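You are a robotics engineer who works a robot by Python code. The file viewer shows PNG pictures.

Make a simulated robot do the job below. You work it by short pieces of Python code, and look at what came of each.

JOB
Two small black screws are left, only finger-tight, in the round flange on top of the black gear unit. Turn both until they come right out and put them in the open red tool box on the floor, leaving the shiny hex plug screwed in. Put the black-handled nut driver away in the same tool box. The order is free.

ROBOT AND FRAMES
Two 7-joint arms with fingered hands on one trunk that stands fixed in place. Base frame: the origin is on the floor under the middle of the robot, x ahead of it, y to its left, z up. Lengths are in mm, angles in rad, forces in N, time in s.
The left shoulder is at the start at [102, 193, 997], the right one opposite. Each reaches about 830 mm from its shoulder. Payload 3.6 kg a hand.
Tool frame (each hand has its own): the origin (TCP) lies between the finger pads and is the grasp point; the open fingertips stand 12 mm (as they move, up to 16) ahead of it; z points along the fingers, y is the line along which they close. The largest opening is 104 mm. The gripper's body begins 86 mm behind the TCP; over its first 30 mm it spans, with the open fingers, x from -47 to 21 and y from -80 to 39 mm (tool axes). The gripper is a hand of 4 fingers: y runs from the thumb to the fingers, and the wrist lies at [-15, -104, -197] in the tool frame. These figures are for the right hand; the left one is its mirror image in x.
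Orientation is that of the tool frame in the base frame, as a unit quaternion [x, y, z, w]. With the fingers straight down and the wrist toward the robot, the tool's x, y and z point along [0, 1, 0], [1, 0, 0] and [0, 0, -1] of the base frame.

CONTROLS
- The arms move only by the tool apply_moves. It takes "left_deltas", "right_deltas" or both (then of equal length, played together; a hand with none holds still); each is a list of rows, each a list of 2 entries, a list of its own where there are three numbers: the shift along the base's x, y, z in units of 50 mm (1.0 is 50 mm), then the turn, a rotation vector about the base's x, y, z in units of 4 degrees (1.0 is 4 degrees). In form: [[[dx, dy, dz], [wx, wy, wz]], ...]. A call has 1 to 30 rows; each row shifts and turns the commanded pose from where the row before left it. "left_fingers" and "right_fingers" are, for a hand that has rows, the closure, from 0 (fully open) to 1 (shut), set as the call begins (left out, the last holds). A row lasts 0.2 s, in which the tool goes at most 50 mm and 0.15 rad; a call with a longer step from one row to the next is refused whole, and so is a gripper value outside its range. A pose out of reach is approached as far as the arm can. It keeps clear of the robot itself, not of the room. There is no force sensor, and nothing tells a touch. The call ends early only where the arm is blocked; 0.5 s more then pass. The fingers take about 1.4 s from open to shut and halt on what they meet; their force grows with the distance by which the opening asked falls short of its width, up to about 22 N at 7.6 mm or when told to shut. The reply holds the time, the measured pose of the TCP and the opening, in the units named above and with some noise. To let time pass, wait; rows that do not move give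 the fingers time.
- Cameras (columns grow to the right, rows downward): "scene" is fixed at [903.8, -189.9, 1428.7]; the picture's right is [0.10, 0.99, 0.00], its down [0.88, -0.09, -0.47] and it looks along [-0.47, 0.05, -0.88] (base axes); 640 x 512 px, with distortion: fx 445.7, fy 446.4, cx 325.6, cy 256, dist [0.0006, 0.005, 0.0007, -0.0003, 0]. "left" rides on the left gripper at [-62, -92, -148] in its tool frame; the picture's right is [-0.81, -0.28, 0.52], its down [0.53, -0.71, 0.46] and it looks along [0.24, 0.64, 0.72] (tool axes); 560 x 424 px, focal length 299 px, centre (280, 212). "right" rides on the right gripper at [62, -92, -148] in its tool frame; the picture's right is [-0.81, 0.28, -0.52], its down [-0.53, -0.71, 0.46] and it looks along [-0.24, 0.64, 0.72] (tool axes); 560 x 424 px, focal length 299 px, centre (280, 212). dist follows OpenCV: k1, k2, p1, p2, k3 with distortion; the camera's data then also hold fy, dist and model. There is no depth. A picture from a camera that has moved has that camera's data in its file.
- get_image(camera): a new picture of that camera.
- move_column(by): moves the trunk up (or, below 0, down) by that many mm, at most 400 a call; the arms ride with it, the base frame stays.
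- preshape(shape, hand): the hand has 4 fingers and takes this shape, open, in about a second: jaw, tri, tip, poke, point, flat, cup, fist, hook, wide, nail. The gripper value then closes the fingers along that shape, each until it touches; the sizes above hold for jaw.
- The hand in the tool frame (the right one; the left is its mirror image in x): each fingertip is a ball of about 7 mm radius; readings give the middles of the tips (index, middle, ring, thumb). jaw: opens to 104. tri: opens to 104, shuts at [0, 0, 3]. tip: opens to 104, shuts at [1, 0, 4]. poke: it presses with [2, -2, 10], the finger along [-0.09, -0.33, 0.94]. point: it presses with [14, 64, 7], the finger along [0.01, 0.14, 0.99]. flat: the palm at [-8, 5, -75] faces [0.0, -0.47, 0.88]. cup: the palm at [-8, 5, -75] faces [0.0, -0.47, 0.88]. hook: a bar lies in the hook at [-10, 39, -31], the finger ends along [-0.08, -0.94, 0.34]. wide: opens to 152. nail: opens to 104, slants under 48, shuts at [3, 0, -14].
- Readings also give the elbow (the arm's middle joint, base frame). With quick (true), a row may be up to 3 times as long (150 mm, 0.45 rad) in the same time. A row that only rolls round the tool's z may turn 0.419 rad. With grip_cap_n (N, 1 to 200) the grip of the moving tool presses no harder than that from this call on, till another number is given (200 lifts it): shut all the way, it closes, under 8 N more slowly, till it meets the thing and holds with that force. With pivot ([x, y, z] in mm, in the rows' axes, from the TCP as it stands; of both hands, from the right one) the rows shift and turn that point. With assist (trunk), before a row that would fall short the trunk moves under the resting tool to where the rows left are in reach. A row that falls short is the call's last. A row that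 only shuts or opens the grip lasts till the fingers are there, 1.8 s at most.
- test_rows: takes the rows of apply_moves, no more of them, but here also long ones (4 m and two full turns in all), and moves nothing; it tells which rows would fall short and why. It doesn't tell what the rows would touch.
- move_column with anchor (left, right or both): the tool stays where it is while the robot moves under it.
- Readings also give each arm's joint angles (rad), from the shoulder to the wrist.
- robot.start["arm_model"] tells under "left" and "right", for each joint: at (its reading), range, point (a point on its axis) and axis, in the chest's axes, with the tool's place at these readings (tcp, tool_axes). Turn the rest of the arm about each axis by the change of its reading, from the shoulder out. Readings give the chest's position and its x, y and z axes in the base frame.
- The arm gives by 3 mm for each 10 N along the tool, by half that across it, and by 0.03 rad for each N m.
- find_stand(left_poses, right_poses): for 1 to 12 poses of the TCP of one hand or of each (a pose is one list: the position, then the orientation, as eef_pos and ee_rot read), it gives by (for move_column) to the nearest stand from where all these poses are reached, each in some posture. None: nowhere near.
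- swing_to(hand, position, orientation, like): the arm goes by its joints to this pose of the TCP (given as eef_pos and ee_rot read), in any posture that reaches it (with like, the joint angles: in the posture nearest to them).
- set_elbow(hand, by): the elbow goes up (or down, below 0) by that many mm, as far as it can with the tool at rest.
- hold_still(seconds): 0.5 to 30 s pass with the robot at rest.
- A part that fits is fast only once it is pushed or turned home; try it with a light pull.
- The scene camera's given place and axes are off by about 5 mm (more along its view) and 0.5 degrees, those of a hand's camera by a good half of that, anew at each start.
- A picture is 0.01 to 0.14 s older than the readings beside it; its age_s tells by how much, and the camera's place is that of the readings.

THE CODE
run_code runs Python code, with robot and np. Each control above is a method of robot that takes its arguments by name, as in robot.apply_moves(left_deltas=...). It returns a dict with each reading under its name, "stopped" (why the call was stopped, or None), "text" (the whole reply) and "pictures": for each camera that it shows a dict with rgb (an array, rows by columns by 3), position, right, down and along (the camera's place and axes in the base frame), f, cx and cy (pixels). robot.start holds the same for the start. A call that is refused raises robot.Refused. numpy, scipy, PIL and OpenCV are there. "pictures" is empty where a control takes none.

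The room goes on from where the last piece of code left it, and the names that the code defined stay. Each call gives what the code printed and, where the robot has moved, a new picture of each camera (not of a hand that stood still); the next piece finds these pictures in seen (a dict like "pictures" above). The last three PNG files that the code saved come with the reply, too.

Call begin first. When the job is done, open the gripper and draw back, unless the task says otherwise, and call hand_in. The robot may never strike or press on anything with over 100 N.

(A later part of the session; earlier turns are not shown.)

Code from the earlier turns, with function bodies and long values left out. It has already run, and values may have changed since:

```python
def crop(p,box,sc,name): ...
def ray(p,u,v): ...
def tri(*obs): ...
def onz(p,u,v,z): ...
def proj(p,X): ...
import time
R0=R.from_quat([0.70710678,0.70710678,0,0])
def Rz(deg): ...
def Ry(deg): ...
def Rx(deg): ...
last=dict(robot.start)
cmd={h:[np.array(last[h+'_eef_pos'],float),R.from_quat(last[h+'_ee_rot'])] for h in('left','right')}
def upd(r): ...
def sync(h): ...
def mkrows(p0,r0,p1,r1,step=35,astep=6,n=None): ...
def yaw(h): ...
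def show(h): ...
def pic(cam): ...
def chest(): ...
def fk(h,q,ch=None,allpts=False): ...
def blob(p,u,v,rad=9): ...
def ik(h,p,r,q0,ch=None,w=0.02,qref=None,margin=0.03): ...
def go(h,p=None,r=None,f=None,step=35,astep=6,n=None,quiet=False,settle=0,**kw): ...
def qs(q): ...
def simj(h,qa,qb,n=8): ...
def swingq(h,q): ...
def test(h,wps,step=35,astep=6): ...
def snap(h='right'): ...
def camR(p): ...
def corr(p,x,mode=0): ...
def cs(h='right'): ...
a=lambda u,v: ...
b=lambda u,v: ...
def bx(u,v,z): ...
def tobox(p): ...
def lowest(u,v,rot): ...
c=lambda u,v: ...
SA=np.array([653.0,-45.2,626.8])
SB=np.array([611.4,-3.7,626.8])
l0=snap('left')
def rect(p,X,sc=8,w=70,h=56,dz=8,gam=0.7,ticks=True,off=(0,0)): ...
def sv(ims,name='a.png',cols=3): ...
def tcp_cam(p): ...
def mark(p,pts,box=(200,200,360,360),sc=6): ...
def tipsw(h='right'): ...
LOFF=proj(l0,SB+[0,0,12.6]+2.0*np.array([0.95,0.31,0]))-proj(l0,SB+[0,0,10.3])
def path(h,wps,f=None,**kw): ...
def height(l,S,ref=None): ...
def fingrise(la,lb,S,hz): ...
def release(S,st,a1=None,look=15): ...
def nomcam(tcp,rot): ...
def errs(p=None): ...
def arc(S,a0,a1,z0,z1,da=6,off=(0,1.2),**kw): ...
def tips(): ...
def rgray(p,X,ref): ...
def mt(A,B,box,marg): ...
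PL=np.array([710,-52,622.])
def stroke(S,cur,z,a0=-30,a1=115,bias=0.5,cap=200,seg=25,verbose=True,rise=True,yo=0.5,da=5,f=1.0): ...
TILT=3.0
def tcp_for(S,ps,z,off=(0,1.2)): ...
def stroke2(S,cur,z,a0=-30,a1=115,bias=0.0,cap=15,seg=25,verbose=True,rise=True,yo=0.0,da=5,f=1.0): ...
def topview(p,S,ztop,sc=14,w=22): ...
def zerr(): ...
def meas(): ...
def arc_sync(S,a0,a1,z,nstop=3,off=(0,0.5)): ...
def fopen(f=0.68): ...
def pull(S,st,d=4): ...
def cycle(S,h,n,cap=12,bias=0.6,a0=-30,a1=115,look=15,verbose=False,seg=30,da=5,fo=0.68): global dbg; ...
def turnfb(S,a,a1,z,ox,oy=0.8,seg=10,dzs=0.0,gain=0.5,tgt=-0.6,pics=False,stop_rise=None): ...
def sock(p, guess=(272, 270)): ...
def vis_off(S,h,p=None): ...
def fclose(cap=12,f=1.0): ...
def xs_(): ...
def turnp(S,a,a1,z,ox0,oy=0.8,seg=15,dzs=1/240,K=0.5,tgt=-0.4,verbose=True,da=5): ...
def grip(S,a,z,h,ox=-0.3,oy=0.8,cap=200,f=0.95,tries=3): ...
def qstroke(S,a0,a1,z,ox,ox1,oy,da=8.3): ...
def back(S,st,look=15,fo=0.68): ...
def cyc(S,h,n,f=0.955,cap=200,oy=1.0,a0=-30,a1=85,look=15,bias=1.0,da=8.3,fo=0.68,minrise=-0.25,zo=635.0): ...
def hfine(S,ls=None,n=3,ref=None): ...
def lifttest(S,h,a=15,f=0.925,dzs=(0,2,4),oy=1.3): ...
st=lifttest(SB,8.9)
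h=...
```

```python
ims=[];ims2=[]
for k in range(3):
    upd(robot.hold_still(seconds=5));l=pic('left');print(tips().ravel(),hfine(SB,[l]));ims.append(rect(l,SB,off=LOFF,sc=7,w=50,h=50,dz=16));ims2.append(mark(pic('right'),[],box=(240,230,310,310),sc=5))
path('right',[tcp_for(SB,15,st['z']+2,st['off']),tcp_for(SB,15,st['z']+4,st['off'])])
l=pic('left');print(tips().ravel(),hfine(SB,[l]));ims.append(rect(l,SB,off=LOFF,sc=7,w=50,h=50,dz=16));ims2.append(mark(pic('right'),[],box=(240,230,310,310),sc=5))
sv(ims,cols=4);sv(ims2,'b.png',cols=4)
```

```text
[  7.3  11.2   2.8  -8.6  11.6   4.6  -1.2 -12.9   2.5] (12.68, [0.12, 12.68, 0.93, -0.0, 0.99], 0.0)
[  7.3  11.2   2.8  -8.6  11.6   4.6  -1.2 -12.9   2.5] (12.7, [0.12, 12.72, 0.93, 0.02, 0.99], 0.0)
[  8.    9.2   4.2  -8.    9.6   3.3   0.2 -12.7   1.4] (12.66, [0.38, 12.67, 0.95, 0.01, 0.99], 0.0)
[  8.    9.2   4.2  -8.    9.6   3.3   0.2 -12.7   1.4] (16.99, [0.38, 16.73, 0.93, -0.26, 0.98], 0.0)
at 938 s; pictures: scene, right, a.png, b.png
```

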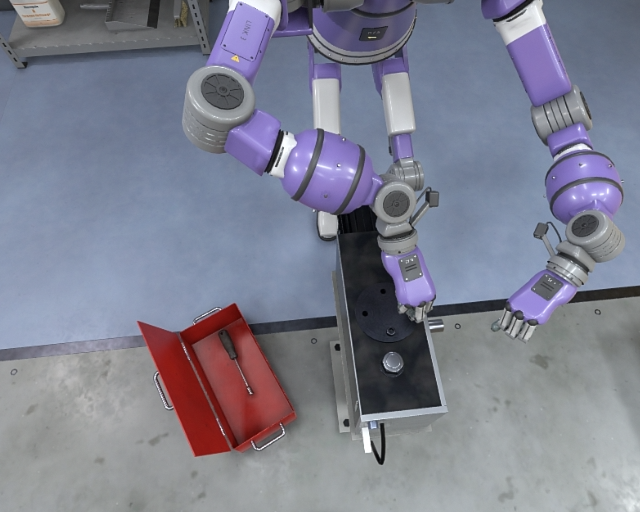

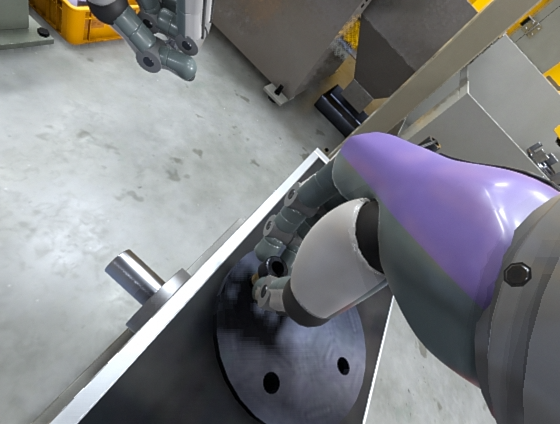

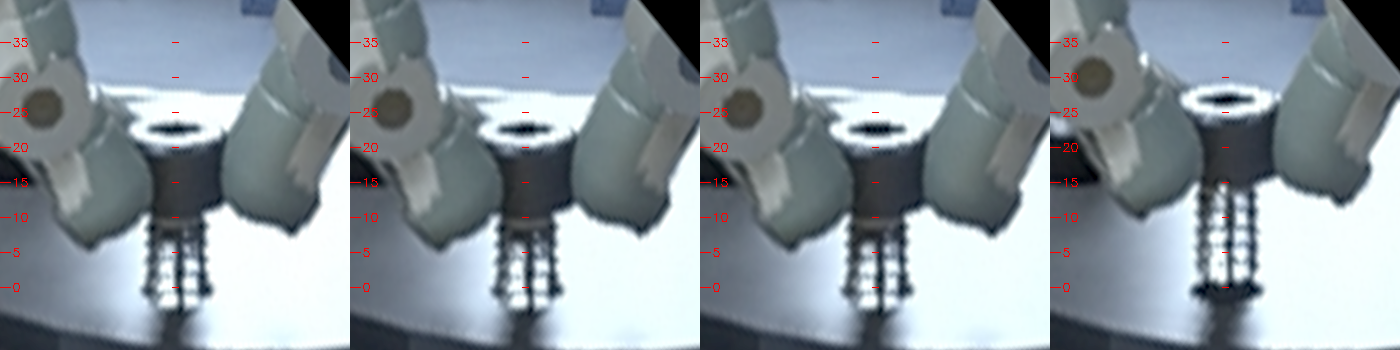

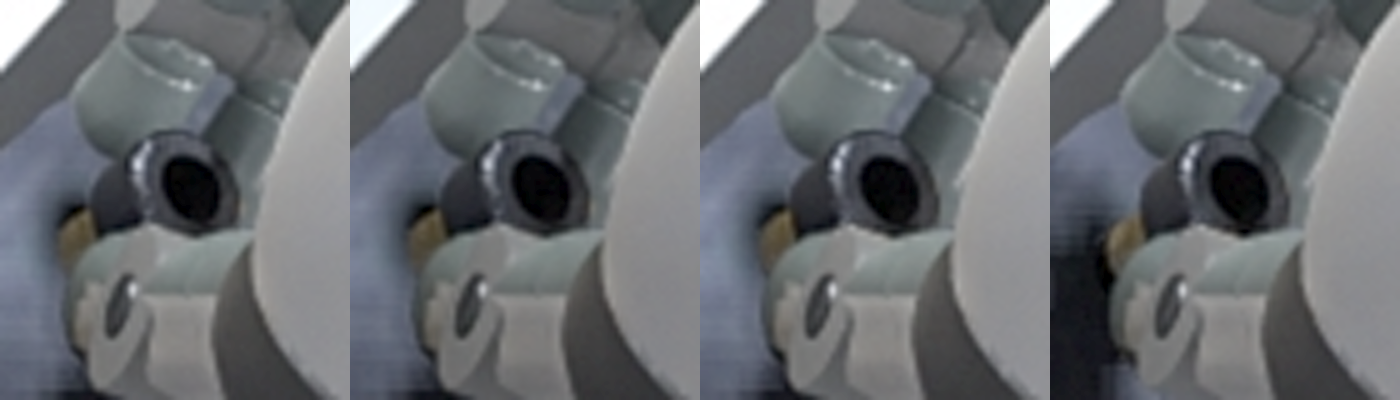

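```python
Lcmd=[cmd['left'][0].copy(),cmd['left'][1]]
go('left',Lcmd[0]+[-30,90,40],step=25)
p=pic('right');print(tips().ravel(),sock(p))
go('right',cmd['right'][0]+[0,0,12],step=4)
p2=pic('right');print(tips().ravel(),sock(p2))
l=pic('left')
sv([mark(k,[],box=(240,230,310,310),sc=6) for k in(p,p2)]);sv([rect(l,SB,dz=22,h=60)],'b.png')
```

```text
left t 939.1 pos [662.2 247.  688. ] cmd [659.6 246.5 686.8] rerr [-0.4 -0.3  0. ] yaw -62.8 w 96.3 q [1.26, 0.74, -0.34, 1.4, 1.58, -0.98, -1.18] elb [261.7 395.6 783.5]
[  8.    9.2   4.2  -8.    9.6   3.3   0.2 -12.7   1.4] (np.float64(277.375), np.float64(268.375), 1.0705446004867554)
right t 940.2 pos [611.6  -1.8 661.7] cmd [610.1  -3.7 663.9] rerr [-0.2 -0.1  0.1] yaw 15.1 w 11.0 q [2.27, 0.42, -1.96, 1.72, 0.77, -0.95, 1.41] elb [ 404.5 -294.2  962.5]
[  8.    9.2   4.2  -8.    9.6   3.3   0.2 -12.7   1.4] (np.float64(277.375), np.float64(268.125), 1.193915843963623)
at 940 s; pictures: scene, right, left, a.png, b.png
```

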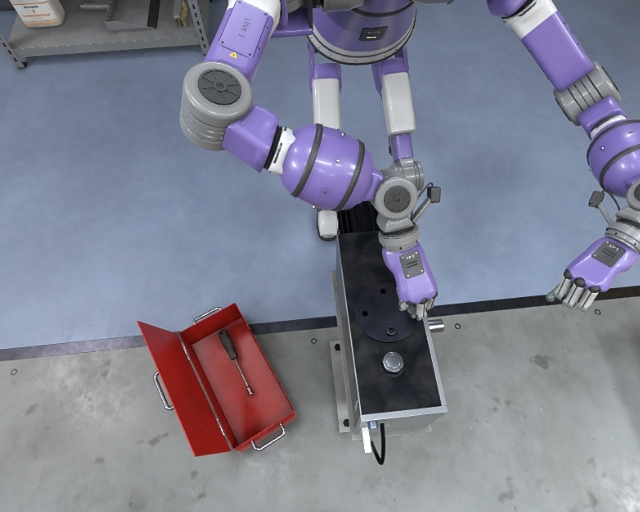

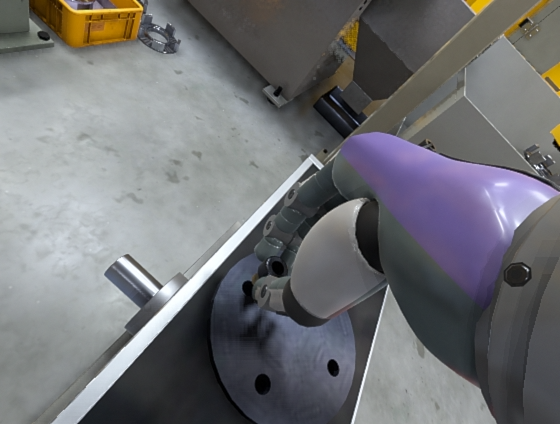

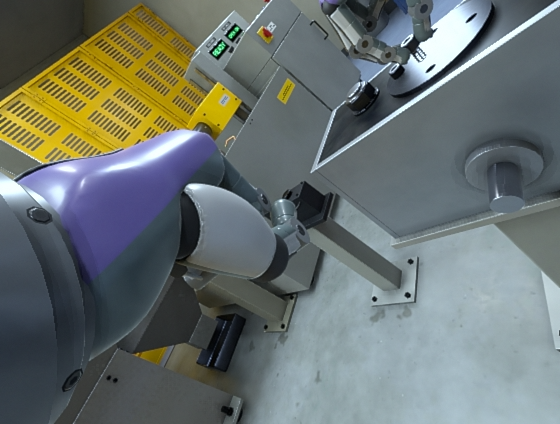

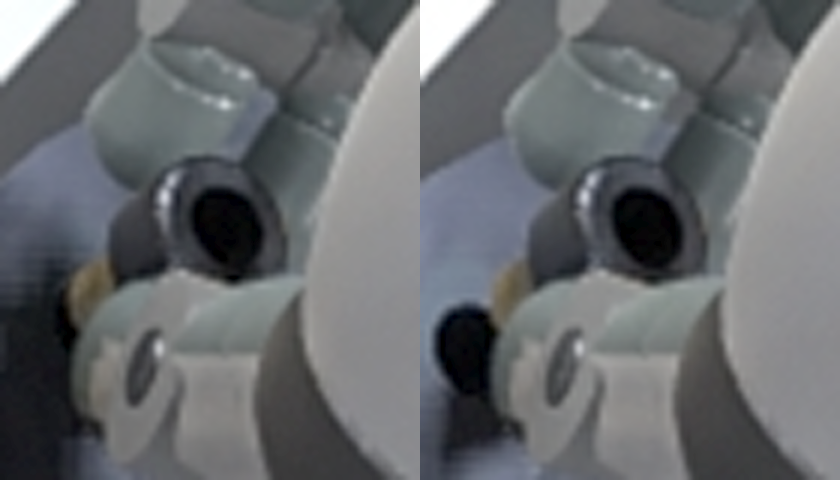

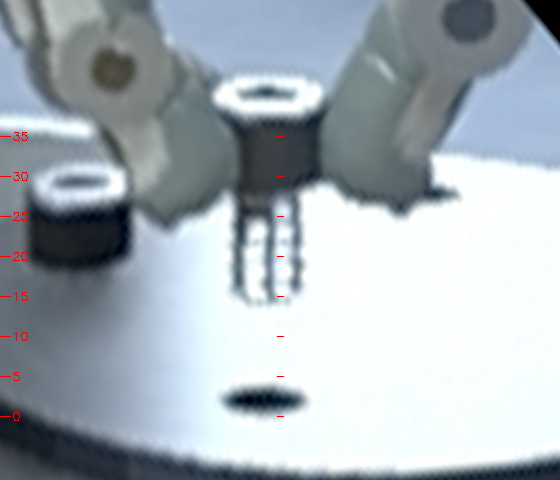

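```python
sc=seen['scene']
print('driver',tobox(onz(sc,222,331,17)),tobox(onz(sc,234,358,15)),tobox(onz(sc,250,393,8)))
RT=lambda ps: Rz(ps)*Ry(-TILT)*R0
go('right',[605,-20,700],step=15)
r=upd(robot.set_elbow(hand='right',by=-130));show('right');print(tips().ravel(),sock(pic('right')))
print(test('right',[([560,-250,700],RT(0)),(bx(110,95,640),RT(-55))]))
```

```text
driver [18.1 73.1 17. ] [119.1  78.7  15. ] [241.6  84.6   8. ]
right t 941.3 pos [606.7 -18.3 699.6] cmd [605. -20. 700.] rerr [-0.3 -0.1  0.1] yaw 15.1 w 10.5 q [2.34, 0.49, -1.94, 1.79, 0.84, -0.97, 1.37] elb [ 393.6 -317.5  987.9]
right t 942.7 pos [606.8 -18.7 699.2] cmd [605. -20. 700.] rerr [-0.3 -0.1  0.1] yaw 15.1 w 10.6 q [1.85, 0.51, -1.31, 1.79, 0.66, -1.29, 1.0] elb [ 374.7 -322.8  865.3]
[  9.5  11.3   3.6  -9.   11.4   4.   -0.2 -12.6   2.1] (np.float64(277.625), np.float64(267.125), 1.0819543600082397)
17 rows
every row is in reach
right fingertips at the last pose, as now bent (base frame): [[503.0, -465.0, 637.0], [489.0, -475.0, 636.0], [466.0, -468.0, 705.0], [482.0, -450.0, 637.0]]
at 943 s; pictures: scene, right
```

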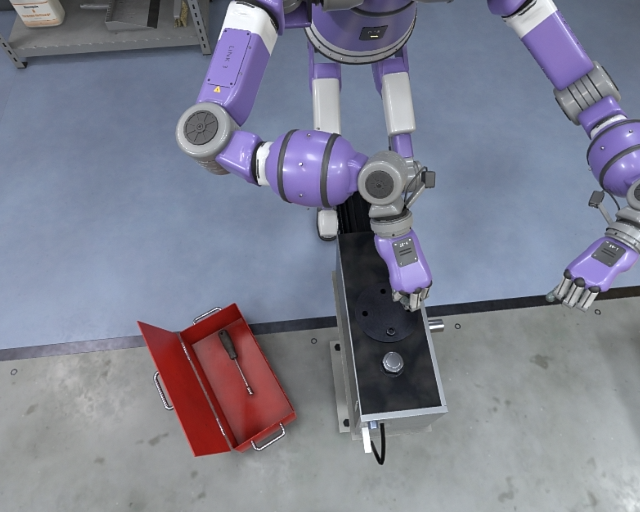

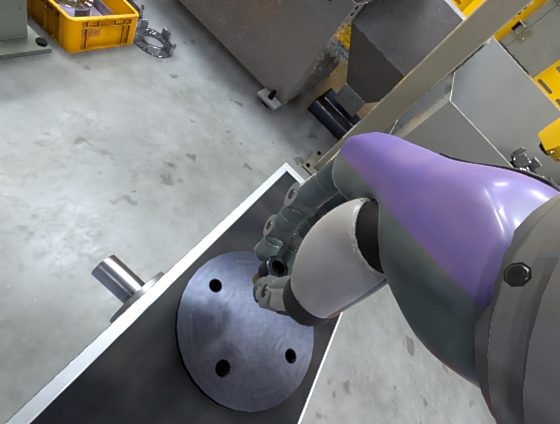

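```python
def chk(): print('   grip',last['right_grip_width'],tips().ravel(),np.round(sock(pic('right')),1))
go('right',[540,-410,690],RT(-15),step=30);chk()
go('right',bx(110,100,600),RT(-58),step=30);chk()
r=upd(robot.move_column(by=float(last['trunk travel left (down, up)'][0])));sync('left');print(r['stopped'],last['trunk travel left (down, up)'])
cmd['right'][0]=meas()[0];chk()
go('right',bx(85,115,170),Rz(-58)*R0,step=30);chk()
print(test('right',[(bx(75,115,60),Rz(-58)*R0)],step=10))
```

```text
right t 946.0 pos [ 540.1 -409.5  691.1] cmd [ 540. -410.  690.] rerr [-0.1  0.1  0.2] yaw -14.8 w 10.6 q [1.57, 1.46, -1.11, 1.94, 0.84, -0.91, 0.99] elb [ 161.8 -497.7  944.6]
   grip 10.6 [  9.5  11.3   3.6  -9.   11.4   4.   -0.2 -12.6   2.1] [277.6 266.9   1.7]
right t 948.0 pos [ 492.5 -468.6  600.8] cmd [ 491.3 -465.   600. ] rerr [-0.3  0.3 -0.2] yaw -58.2 w 7.9 q [1.43, 1.35, -1.23, 1.87, 0.52, -1.28, 1.82] elb [ 180.2 -491.9  912.4]
   grip 7.9 [  9.3  11.2   3.7  -9.   11.4   4.   -0.3 -13.1   3.1] [277.1 268.4   1.2]
None [0.0, 536.0]
   grip 10.2 [  9.2  11.    3.1  -9.   11.4   4.   -0.3 -13.1   3.1] [276.9 267.6   0.9]
right t 953.1 pos [ 475.2 -488.8  169.7] cmd [ 475.2 -489.3  170. ] rerr [-0.2  0.2  0. ] yaw -58.0 w 8.6 q [0.89, 0.89, -0.7, 1.24, 0.08, -0.83, 1.77] elb [ 196.1 -422.2  566.3]
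   grip 8.6 [  8.9  10.7   4.3  -8.9   9.5   4.9  -0.1 -14.3   3.3] [278.9 269.9   0.8]
12 rows
right hand would fall short: row 12 (row 12: the arm is stretched; short by 9.0 mm and 0.0 rad; no clear posture reaches the last pose from here; with assist the robot looks for a place from which the rows are in reach)
right fingertips at the last pose, as now bent (base frame): [[480.0, -498.0, 55.0], [464.0, -507.0, 54.0], [442.0, -502.0, 120.0], [459.0, -482.0, 56.0]]
at 953 s; pictures: scene, right, left
```

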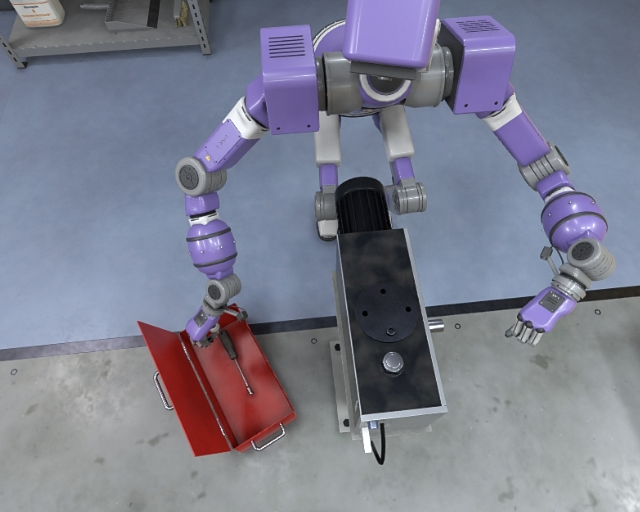

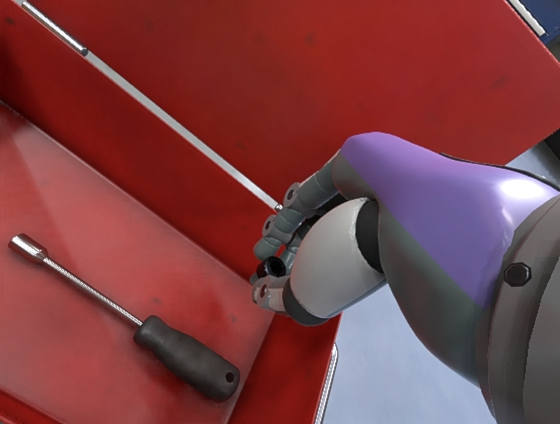

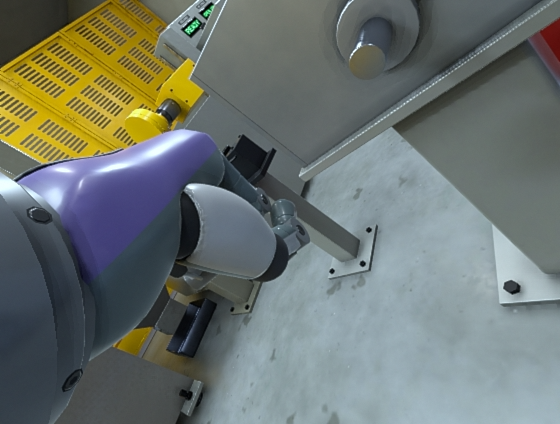

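```python
go('right',bx(73,112,110),Rz(-58)*R0,step=15)
go('right',bx(70,110,68),Rz(-58)*R0,step=8);chk()
fopen(0.72);upd(robot.hold_still(seconds=1.0))
p=pic('right');sv([p['rgb']])
go('right',bx(85,105,170),step=12)
```

```text
right t 954.5 pos [ 463.4 -492.5  110.2] cmd [ 463.1 -491.7  110. ] rerr [-0.2  0.2  0. ] yaw -58.0 w 8.6 q [0.96, 0.71, -0.74, 0.89, -0.04, -0.62, 1.82] elb [ 214.4 -379.1  529.7]
right t 956.1 pos [ 461.1 -490.7   68.6] cmd [ 459.5 -491.2   68. ] rerr [-0.2  0.2  0. ] yaw -58.0 w 8.6 q [1.1, 0.51, -0.74, 0.42, -0.23, -0.38, 1.91] elb [ 257.6 -328.3  508.6]
   grip 8.6 [  8.9  10.7   4.3  -9.1  11.2   5.7  -0.1 -14.3   3.3] [275.6 266.1   0.9]
right t 960.7 pos [ 470.7 -481.1  169.3] cmd [ 470.9 -480.3  170. ] rerr [-0.2  0.4  0. ] yaw -58.0 w 29.1 q [0.86, 0.88, -0.69, 1.28, 0.06, -0.85, 1.79] elb [ 194.6 -423.9  561.9]
at 961 s; pictures: scene, right, a.png
```

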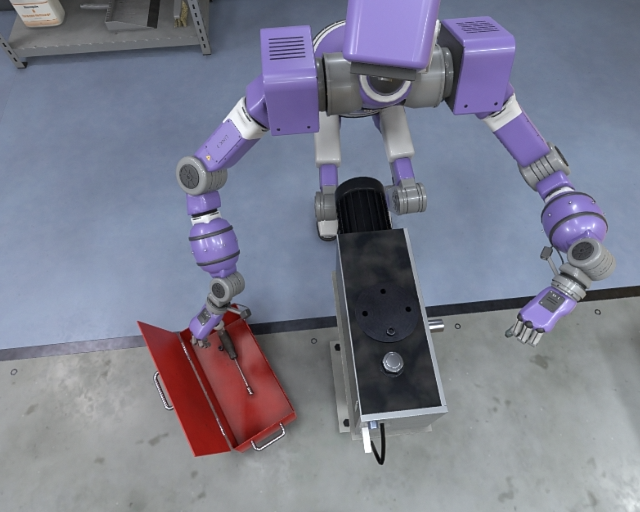

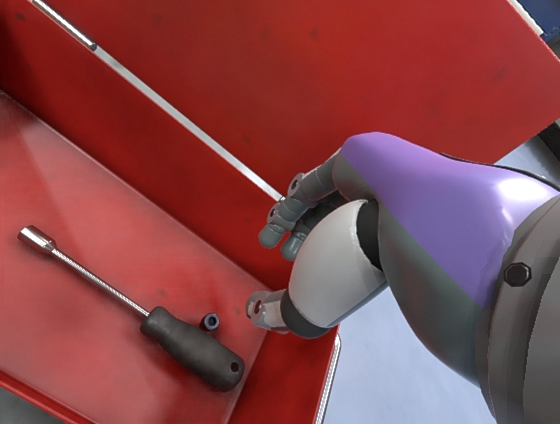

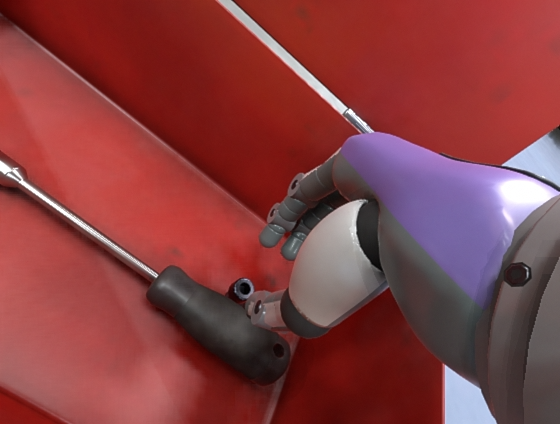

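```python
go('right',bx(95,90,400),step=35)
r=upd(robot.move_column(by=200));sync('left');cmd['right'][0]=meas()[0];print(last['trunk travel left (down, up)'])
go('right',[560,-330,720],RT(0),f=0.76)
go('right',[620,-70,700],RT(15))
go('left',Lcmd[0]+[10,-8,0],Lcmd[1],step=20)
l0=snap('left');pa=cs()
crop(pa,(160,130,340,330),5,'a.png')
sv([rect(l0,SA,w=130,h=60,off=LOFF,sc=8)],'b.png')
```

```text
right t 962.6 pos [ 474.8 -461.8  397.8] cmd [ 473.5 -462.4  400. ] rerr [-0.3  0.4 -0.1] yaw -58.1 w 29.1 q [0.75, 1.49, -0.5, 2.07, 0.5, -1.24, 1.9] elb [ 184.3 -503.2  735.5]
[-200.0, 336.0]
right t 968.1 pos [ 561.1 -330.4  720. ] cmd [ 560. -330.  720.] rerr [-0.3 -0.1  0.1] yaw 0.1 w 24.5 q [1.1, 1.12, -0.36, 2.0, 0.85, -1.23, 0.57] elb [ 190.3 -469.7  851.7]
right t 970.2 pos [621.2 -71.1 699.5] cmd [620. -70. 700.] rerr [-0.6  0.3 -0.1] yaw 15.0 w 24.5 q [1.49, 0.45, -0.78, 1.78, 0.52, -1.44, 0.57] elb [ 330.8 -311.1  786.2]
left t 971.7 pos [699.3 148.8 647.5] cmd [699.6 148.5 646.8] rerr [ 0.2  0.3 -0.1] yaw -62.8 w 96.3 q [1.32, 0.43, -0.34, 1.26, 1.28, -0.96, -1.15] elb [300.5 314.7 753.6]
at 973 s; pictures: scene, right, left, a.png, b.png
```

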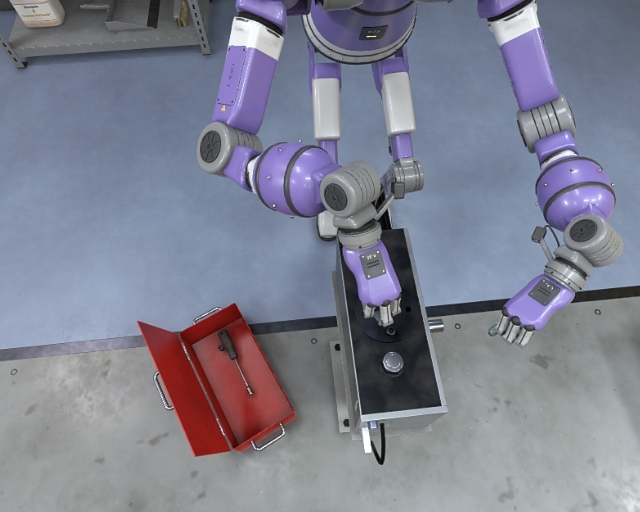

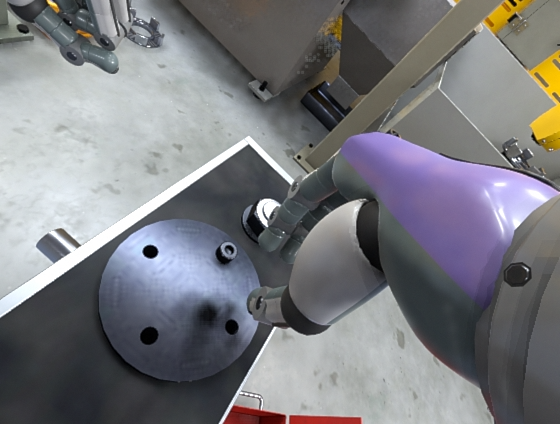

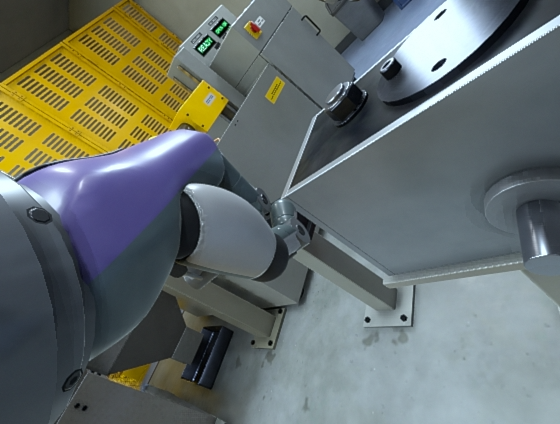

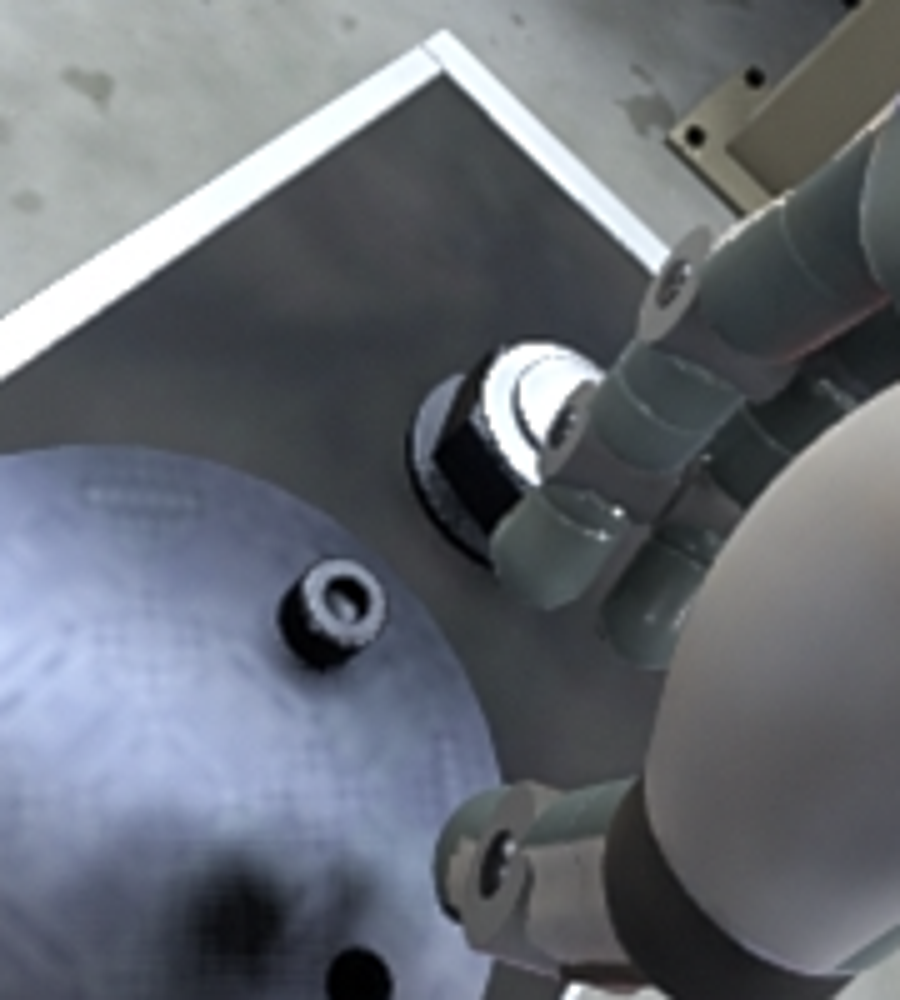

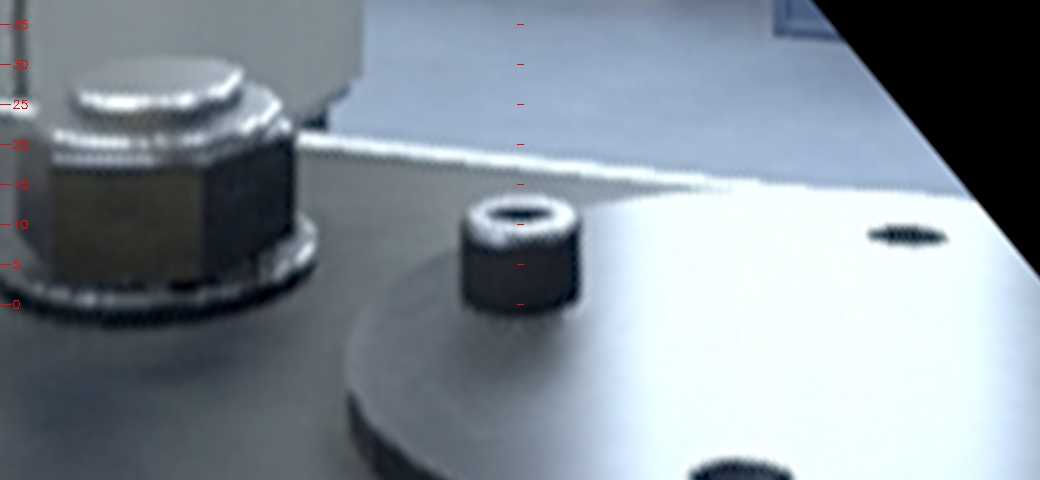

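```python
FO=0.76
def fopen(f=None): upd(robot.apply_moves(right_deltas=[[[0,0,0],[0,0,0]]],right_fingers=FO if f is None else f))
go('right',*tcp_for(SA,60,665,(0,1)),step=15)
arc_sync(SA,60,15,660,3,off=(0,1))
print(test('right',[tcp_for(SA,-30,639),tcp_for(SA,30,639),tcp_for(SA,95,639)],astep=8))
go('right',*tcp_for(SA,15,648,(0,1)),step=5)
print(vis_off(SA,0))
go('right',*tcp_for(SA,15,640,(0,1)),step=4)
l=pic('left');p=pic('right');print(vis_off(SA,0,p),hfine(SA,[l]))
sv([rect(l,SA,w=130,h=60,off=LOFF,sc=8)],'b.png');sv([mark(p,[],box=(220,190,350,330),sc=6)])
```

```text
right t 975.0 pos [653.6 -47.  665.4] cmd [652.5 -46.1 665. ] rerr [-0.4 -0.4  0.2] yaw 60.2 w 24.5 q [1.62, 0.39, -0.8, 1.29, 1.16, -1.18, -0.5] elb [ 361.5 -289.2  810.8]
sync [ 0.5 -1.   0.2] [-0.14, 0.04, -0.02] sd [0.8 0.3 0.2]
23 rows
every row is in reach
right fingertips at the last pose, as now bent (base frame): [[643.0, -28.0, 636.0], [660.0, -26.0, 636.0], [678.0, -54.0, 694.0], [654.0, -66.0, 635.0]]
right t 978.5 pos [651.9 -44.6 648.5] cmd [652.  -45.5 648. ] rerr [-0.1  0.2  0.1] yaw 15.1 w 24.5 q [1.48, 0.35, -0.83, 1.56, 0.45, -1.27, 0.55] elb [ 335.6 -279.6  778.6]
(array([ 0.5, -0.3]), (np.float64(265.875), np.float64(274.375), 1.07))
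right t 979.2 pos [650.4 -45.9 639.7] cmd [652.  -45.5 640. ] rerr [-0.1  0.2  0.1] yaw 15.1 w 24.5 q [1.47, 0.35, -0.83, 1.55, 0.44, -1.25, 0.55] elb [ 336.8 -276.9  770.5]
(array([ 0.4, -0.8]), (np.float64(272.375), np.float64(269.125), 1.17)) (0.03, [0.12, 0.08, 0.99, 0.04, 0.98], 0.0)
at 979 s; pictures: scene, right, b.png, a.png
```

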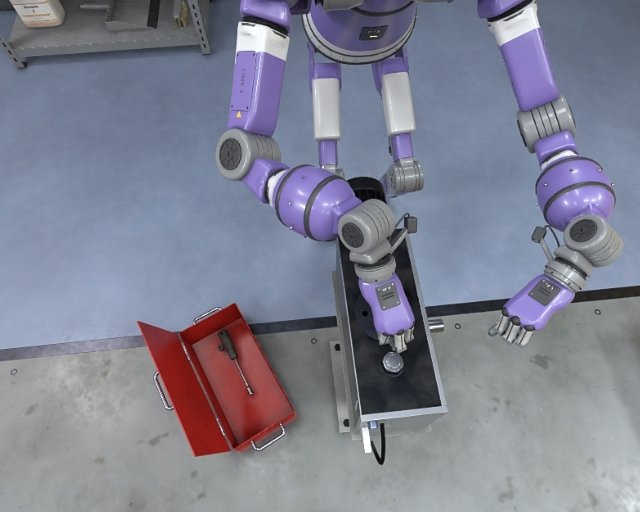

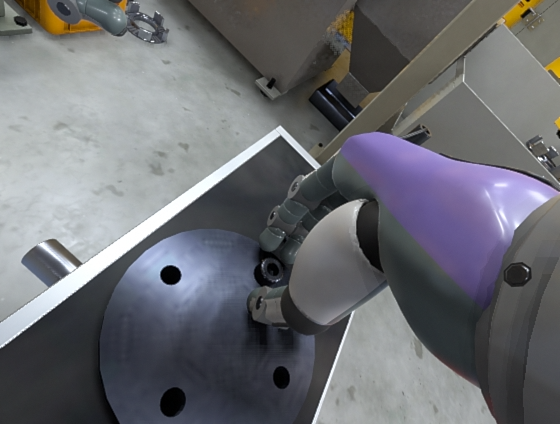

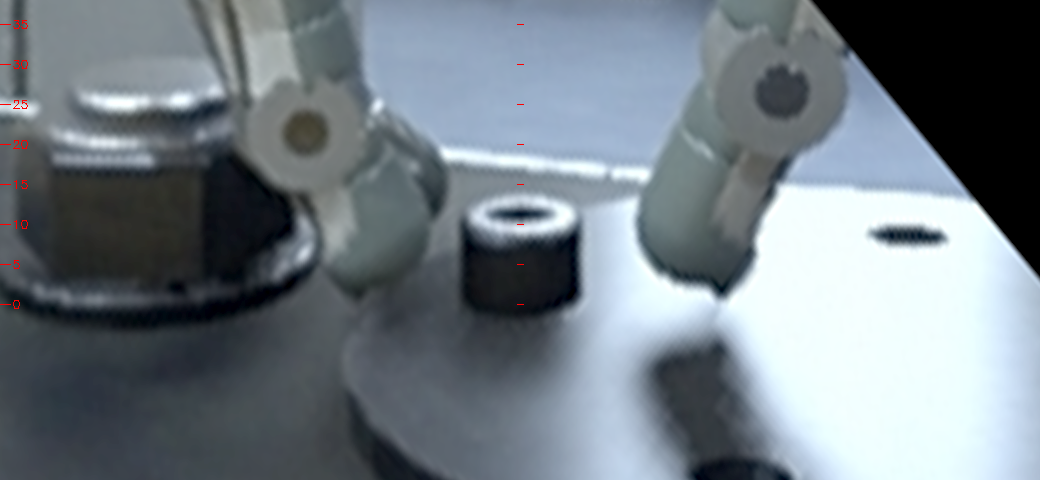

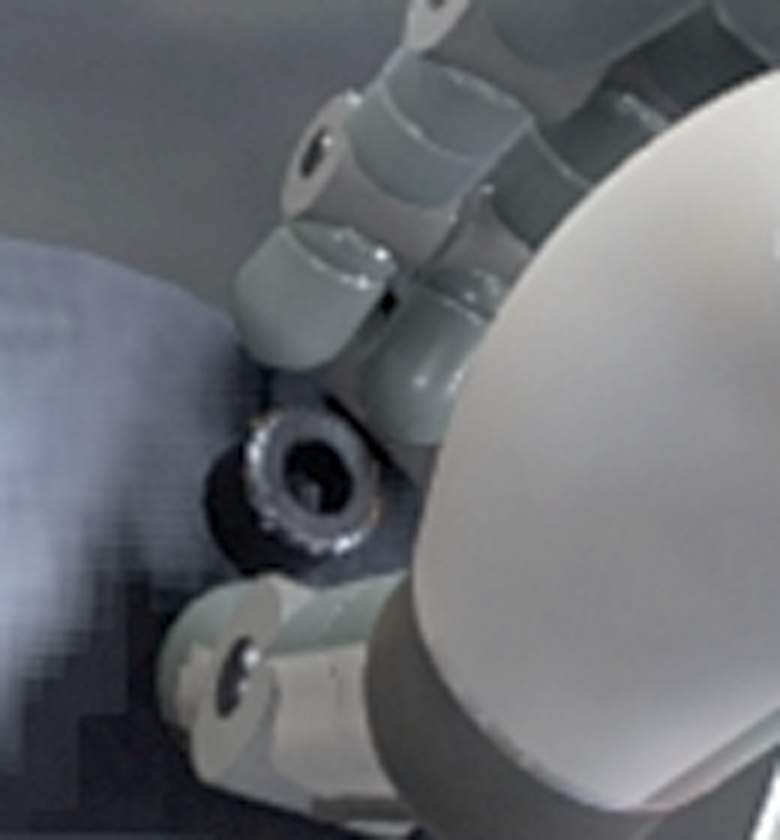

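```python
def hfine(S,ls=None,n=3,ref=None):
    ref=ref or l0
    ls=ls or [pic('left') for _ in range(n)]
    out=[]
    for l in ls:
        a_=mt(rgray(ref,S,ref),rgray(l,S,ref),(-6,6,6,13),(5,4,25))
        b_=mt(rgray(ref,PL,ref),rgray(l,PL,ref),(-20,2,0,28),(3,3,3))
        out.append([a_[0]-b_[0],a_[1],a_[2],b_[1],b_[2]])
    o=np.mean(out,0);return round(float(o[1]-o[3]),2),np.round(o,2).tolist(),round(float(np.std([x[1]-x[3] for x in out])),2)
print(hfine(SA))
def cyc(S,h,n,f=0.955,cap=200,oy=2.0,a0=-30,a1=85,look=15,bias=0.8,da=8.3,minrise=-0.3,zo=635.0,zmin=638.5):
    ims=[]
    for i in range(n):
        z=max(zmin,zo+h)
        arc(S,look,a0,cmd['right'][0][2],z,da=8)
        ox=grip(S,a0,z,h,f=f,oy=oy,cap=cap)
        st=qstroke(S,a0,a1,z,ox,ox-bias,oy,da)
        e=cmd['right'][1].inv().apply(np.array(last['right_eef_pos'])-cmd['right'][0])
        print('#',i,st['ok'],'xs %.1f'%xs_(),tips().ravel(),'err',e,'elb',last['right_elbow'][2])
        l,hn=back(S,st,look,FO);ims.append(rect(l,S,off=LOFF,sc=7,w=50,h=50,dz=12))
        hh=hfine(S,[l])
        if hh[1][2]<0.88 or abs(hh[1][0])>0.7 or not(minrise<hn-h<1.0): print('ODD');sv(ims,cols=4);return hn
        h=hn
    sv(ims,cols=4);return h
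hA=cyc(SA,0.0,3,f=0.965)
```

```text
(0.04, [0.0, 0.07, 0.99, 0.03, 0.99], 0.0)
grip vis [-0.2  0.1] xs -0.6 [  9.7  11.2   4.1  -8.9  12.2   4.4   0.2 -10.2   2.5]
# 0 False xs -3.9 [ 8.7  4.6  3.3 -9.1 11.7  3.7  1.5 -9.6  3. ] err [2.4 1.  0.1] elb 830.8
sync [-0.3  0.4  0.2] [-0.07, 0.07, -0.18] sd [0.4 0.7 0.2]
height (0.31, [0.12, 0.4, 0.99, 0.09, 0.98], 0.0)
grip vis [-0.2  0.8] xs -0.3 [  8.9  10.6   4.1  -8.2  11.2   3.8  -0.8 -10.7   1.8]
# 1 True xs -0.1 [  9.1   9.3   3.9  -8.6   9.5   4.1   1.7 -11.8   3.1] err [-0.7 -0.2  0.4] elb 834.5
sync [-0.   0.6 -1.1] [0.04, 0.09, 0.17] sd [0.5 0.5 0.2]
height (0.7, [0.25, 0.77, 0.99, 0.08, 0.99], 0.0)
grip vis [-0.4  0.3] xs -1.9 [  8.8   8.7   4.2  -9.4  12.1   3.9  -0.2 -11.    2.5]
grip vis [ 0.8 -0.2] xs -0.3 [  8.8  10.9   3.2  -9.3  11.5   4.4   0.  -10.4   1.7]
# 2 False xs 4.3 [ 9.2 12.   5.2 -9.2  4.2  1.6 -6.9 -6.2 -0.1] err [-4.4 -0.3 -1.7] elb 838.1
sync [-0.3 -0.2 -0.5] [-0.13, -0.16, -0.34] sd [0.2 0.7 0.6]
height (0.78, [0.0, 0.61, 0.98, -0.17, 0.98], 0.0)
at 1025 s; pictures: scene, a.png
```

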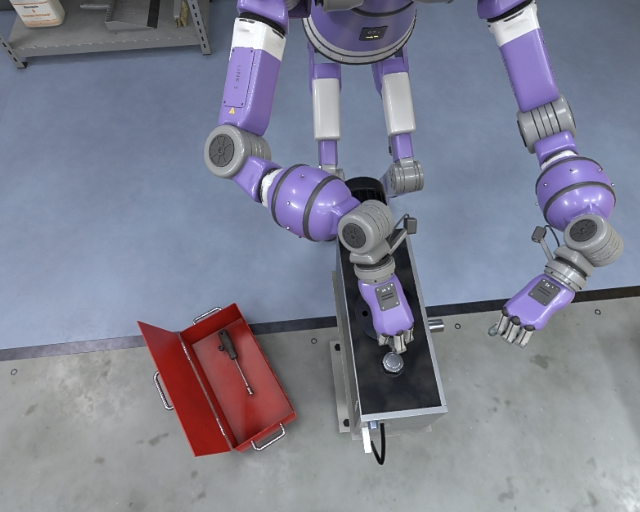

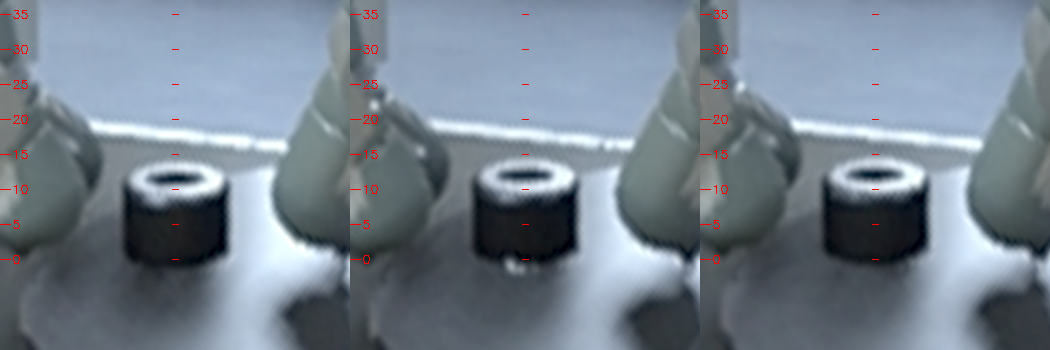

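```python
t0=time.time()
hA=cyc(SA,hA,8,f=0.955)
print(time.time()-t0)
```

```text
grip vis [-1.   1.5] xs -0.9 [ 8.8 11.   3.8 -8.8 12.7  3.7  1.2 -9.6  1.2]
# 0 False xs 4.8 [ 9.1 12.8  5.  -8.6  4.1  1.7 -7.5 -7.4  1.1] err [-3.  -1.1 -0.4] elb 841.8
sync [-0.2  1.1 -1.1] [0.1, 0.16, 0.02] sd [0.7 0.4 0.2]
height (0.96, [0.0, 0.81, 0.98, -0.15, 0.98], 0.0)
grip vis [-0.6  0.8] xs -1.7 [ 9.   9.1  3.3 -9.5 12.1  4.2 -0.5 -9.4  1.5]
grip vis [-0.6  0.5] xs -1.5 [  9.2   9.8   4.5  -8.6  12.5   3.8  -0.4 -10.1   1.4]
# 1 False xs -2.6 [ 7.6  5.3  1.7 -9.4  9.9  2.8  8.  -5.7  0.4] err [4.3 3.4 1.2] elb 844.5
sync [ 0.4  0.6 -1.1] [0.01, -0.02, -0.12] sd [0.3 0.8 0.4]
height (0.96, [-0.12, 0.88, 0.99, -0.08, 0.99], 0.0)
grip vis [ 0.5 -0.5] xs 0.1 [  8.6  12.    3.3 -10.   11.9   1.9   1.   -9.3   0.9]
# 2 True xs -0.9 [  9.2  10.6   3.6  -8.7  12.3   3.2  -0.8 -10.    0.9] err [-0.4 -1.8 -0.3] elb 844.1
sync [ 0.4  0.4 -0.6] [0.05, -0.1, -0.04] sd [0.4 0.4 0.2]
height (1.41, [0.12, 1.48, 0.99, 0.07, 0.99], 0.0)
grip vis [-1.3  0.1] xs -0.1 [  9.3  10.6   4.   -8.7  10.7   4.4  -0.1 -11.1   2.2]
# 3 True xs -1.6 [  9.6   7.9   3.   -8.7  10.7   4.4   2.5 -10.    1.9] err [-0.7  1.4  1. ] elb 851.2
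sync [ 0.4 -0.   0. ] [-0.06, -0.13, -0.13] sd [0.1 0.4 0. ]
height (1.59, [0.12, 1.61, 0.98, 0.02, 1.0], 0.0)
grip vis [ 0.4 -0.1] xs -1.6 [  8.9   9.5   3.2  -8.8  12.3   4.1  -0.1 -10.9   2.6]
# 4 False xs -4.3 [ 7.9  4.6  2.1 -8.8 12.3  4.1  5.  -8.3  0.4] err [4.3 1.5 1.9] elb 853.7
sync [ 0.6  0.2 -0.9] [-0.21, 0.12, -0.03] sd [0.5 0.3 0.5]
height (1.74, [0.12, 1.74, 0.99, -0.0, 1.0], 0.0)
grip vis [ 0.2 -0.1] xs -0.7 [  7.9  10.7   2.8 -10.3  12.    3.3   1.2 -10.2   2. ]
# 5 True xs -0.2 [  9.    9.2   3.1  -8.9   9.6   3.3   1.5 -11.5   2.2] err [-0.2 -0.6  0. ] elb 858.2
sync [-0.  -0.2 -0.5] [0.11, 0.07, -0.06] sd [0.3 0.8 0.7]
height (2.11, [-0.12, 2.11, 0.99, 0.0, 1.0], 0.0)
grip vis [0.2 0.1] xs -1.3 [ 9.5 10.3  2.9 -9.3 12.6  2.9  0.1 -9.7  1.6]
# 6 False xs -3.2 [ 7.4  5.9  1.7 -8.8 11.7  2.9  5.3 -4.7  1.4] err [5.  2.4 1. ] elb 857.8
sync [ 0.5  0.3 -0.5] [-0.09, -0.1, -0.07] sd [0.6 0.2 0.6]
height (2.19, [0.0, 2.06, 0.98, -0.13, 0.98], 0.0)
grip vis [-0.4 -1. ] xs -1.2 [10.6 10.3  2.9 -8.3 12.5  3.4  0.9 -9.6  2.5]
# 7 True xs -1.2 [  9.3   8.5   2.   -8.2  10.7   3.1   1.3 -11.1   2.1] err [-1.3 -1.   1.5] elb 864.2
sync [ 0.3  0.9 -0.1] [-0.07, 0.27, -0.0] sd [0.1 0.1 0.3]
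height (2.56, [0.0, 2.55, 0.98, -0.01, 0.99], 0.0)
137.50874710083008
at 1134 s; pictures: scene, a.png
```

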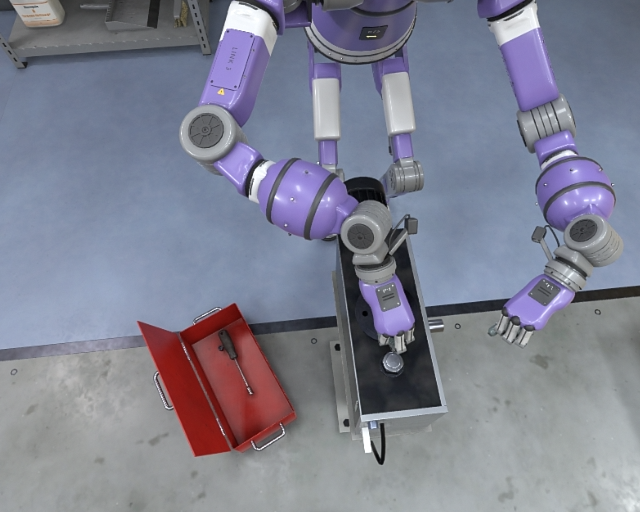

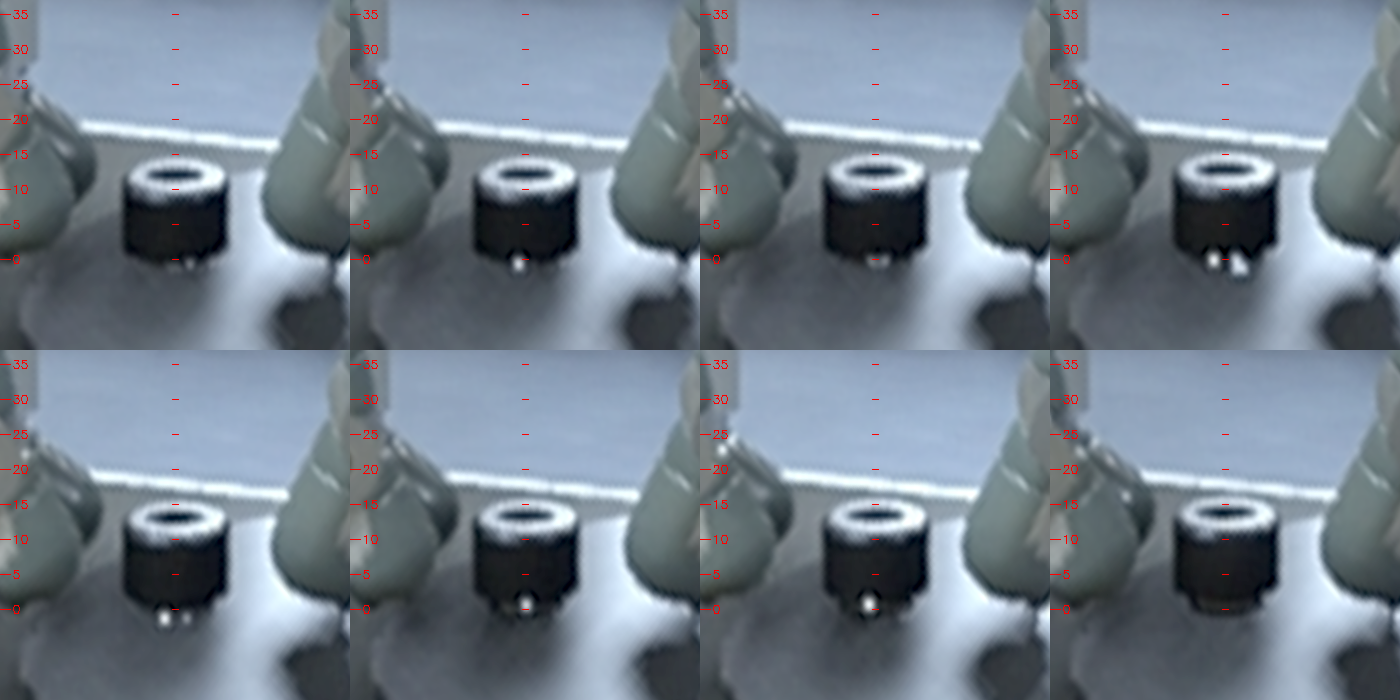

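```python
def cyc(S,h,n,f=0.955,cap=200,oy=2.0,a0=-30,a1=85,look=15,bias=0.6,da=8.3,minrise=-0.3,zo=635.0,zmin=638.5,hstop=99):
    ims=[]
    for i in range(n):
        z=max(zmin,zo+h)
        arc(S,look,a0,cmd['right'][0][2],z,da=8)
        ox=grip(S,a0,z,h,f=f,oy=oy,cap=cap,ox=-0.1)
        b=float(np.clip(bias+0.5*(xs_()+0.3),-0.2,1.4))
        st=qstroke(S,a0,a1,z,ox,ox-b,oy,da)
        e=cmd['right'][1].inv().apply(np.array(last['right_eef_pos'])-cmd['right'][0])
        print('#',i,st['ok'],'xs %.1f'%xs_(),tips().ravel(),'err',e,'elb',last['right_elbow'][2])
        l,hn=back(S,st,look,FO);ims.append(rect(l,S,off=LOFF,sc=7,w=50,h=50,dz=12))
        hh=hfine(S,[l])
        if hh[1][2]<0.88 or abs(hh[1][0])>0.7 or not(minrise<hn-h<1.0): print('ODD');sv(ims,cols=4);return hn
        h=hn
        if h>hstop: break
    sv(ims,cols=4);return h
hA=cyc(SA,hA,8)
```

```text
grip vis [-0.7  1.1] xs -0.7 [ 8.9 10.8  1.2 -9.  12.   2.8  0.7 -9.2  0.4]
# 0 True xs -1.4 [  9.6   9.6   3.4  -8.9  12.2   1.9  -0.6 -10.2   1.6] err [-0.7 -1.5  0.3] elb 867.6
sync [-0.2  0.5 -0.4] [0.26, 0.06, -0.05] sd [0.7 0.3 0.3]
height (2.86, [0.12, 2.84, 0.98, -0.02, 0.99], 0.0)
grip vis [-0.4 -0.1] xs -1.5 [ 8.4 10.6  2.7 -9.9 13.3  3.3  0.3 -8.6  1.9]
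# 1 True xs -2.5 [ 8.9  8.7  3.1 -9.  13.2  3.  -1.3 -9.7  0.9] err [ 1.9 -1.6  1.7] elb 874.8
sync [ 0.8 -1.  -0.9] [-0.1, -0.17, -0.16] sd [0.8 0.4 0.2]
height (3.15, [-0.12, 3.13, 0.97, -0.01, 0.99], 0.0)
grip vis [-0.1  0.1] xs -2.1 [10.3  9.2  4.5 -8.7 13.   3.9  0.2 -9.7  2.1]
grip vis [ 0.8 -0.9] xs 0.8 [  9.1  12.3   3.5  -9.7  10.9   3.1   0.3 -10.    0.8]
# 2 False xs 2.2 [ 9.1 12.3  3.5 -9.   8.4  2.6 -6.7 -9.4  1.7] err [-3.1  1.7  0.1] elb 879.6
sync [-0.1  1.  -0. ] [-0.09, 0.07, 0.09] sd [0.3 0.6 0.1]
height (3.44, [0.0, 3.47, 0.98, 0.03, 0.99], 0.0)
grip vis [-0.7  0.6] xs 0.1 [  7.8  10.6   3.8  -9.8  10.5   4.    0.1 -10.2   2.3]
# 3 True xs 0.5 [  8.4  10.5   3.8  -9.5   9.6   3.7   0.8 -11.3   1.9] err [-0.4 -0.6  0.2] elb 882.8
sync [ 0.5 -0.  -0.8] [0.17, -0.08, -0.12] sd [0.3 0.5 0.4]
height (3.72, [0.0, 3.64, 0.98, -0.09, 0.99], 0.0)
grip vis [ 0.3 -0.9] xs -0.2 [  7.8  11.2   3.1  -9.2  11.6   4.    0.1 -10.    1.6]
# 4 True xs 1.3 [ 8.6 11.4  3.3 -9.7  9.   4.   4.1 -9.8  3.1] err [-0.5 -0.7  1.1] elb 888.5
sync [ 0.8 -0.3 -0.5] [0.01, -0.04, -0.06] sd [0.4 0.4 0.5]
height (4.02, [0.12, 4.11, 0.98, 0.1, 0.99], 0.0)
grip vis [-1.  -0.7] xs -0.4 [ 9.2 10.6  3.6 -8.9 11.4  1.1  1.7 -9.9  0.9]
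# 5 True xs -1.6 [  8.1   8.5   3.  -10.2  11.3   2.4   1.7  -9.9   0.9] err [-0.7 -1.1  1.1] elb 895.2
sync [-0.5  0.8 -0.4] [-0.1, 0.08, -0.15] sd [0.2 0.3 0.6]
height (4.37, [-0.12, 4.37, 0.98, -0.0, 1.0], 0.0)
grip vis [-0.2 -0.5] xs -0.5 [  9.   10.3   4.3  -8.4  11.2   2.3  -0.1 -10.6   2. ]
# 6 True xs 0.8 [  9.9  10.8   4.6  -9.    9.4   3.9  -1.6 -12.1   2.9] err [-3.4 -1.   0.5] elb 895.4
sync [-0.2 -0.  -0.7] [0.11, 0.03, -0.15] sd [0.4 0.2 0.2]
height (4.46, [0.0, 4.42, 0.98, -0.04, 0.99], 0.0)
grip vis [ 0.4 -0. ] xs -0.4 [ 8.2 10.5  2.5 -9.1 11.2  3.4  0.3 -9.8  2.6]
# 7 True xs 0.2 [ 8.1 10.3  2.6 -9.1  9.9  2.1  1.6 -9.8  1.9] err [-0.  -1.3  0.9] elb 899.7
sync [ 0.6 -0.8 -0.9] [-0.13, -0.12, -0.03] sd [0.3 0.3 0.3]
height (4.8, [0.12, 4.89, 0.98, 0.09, 0.98], 0.0)
at 1245 s; pictures: scene, a.png
```

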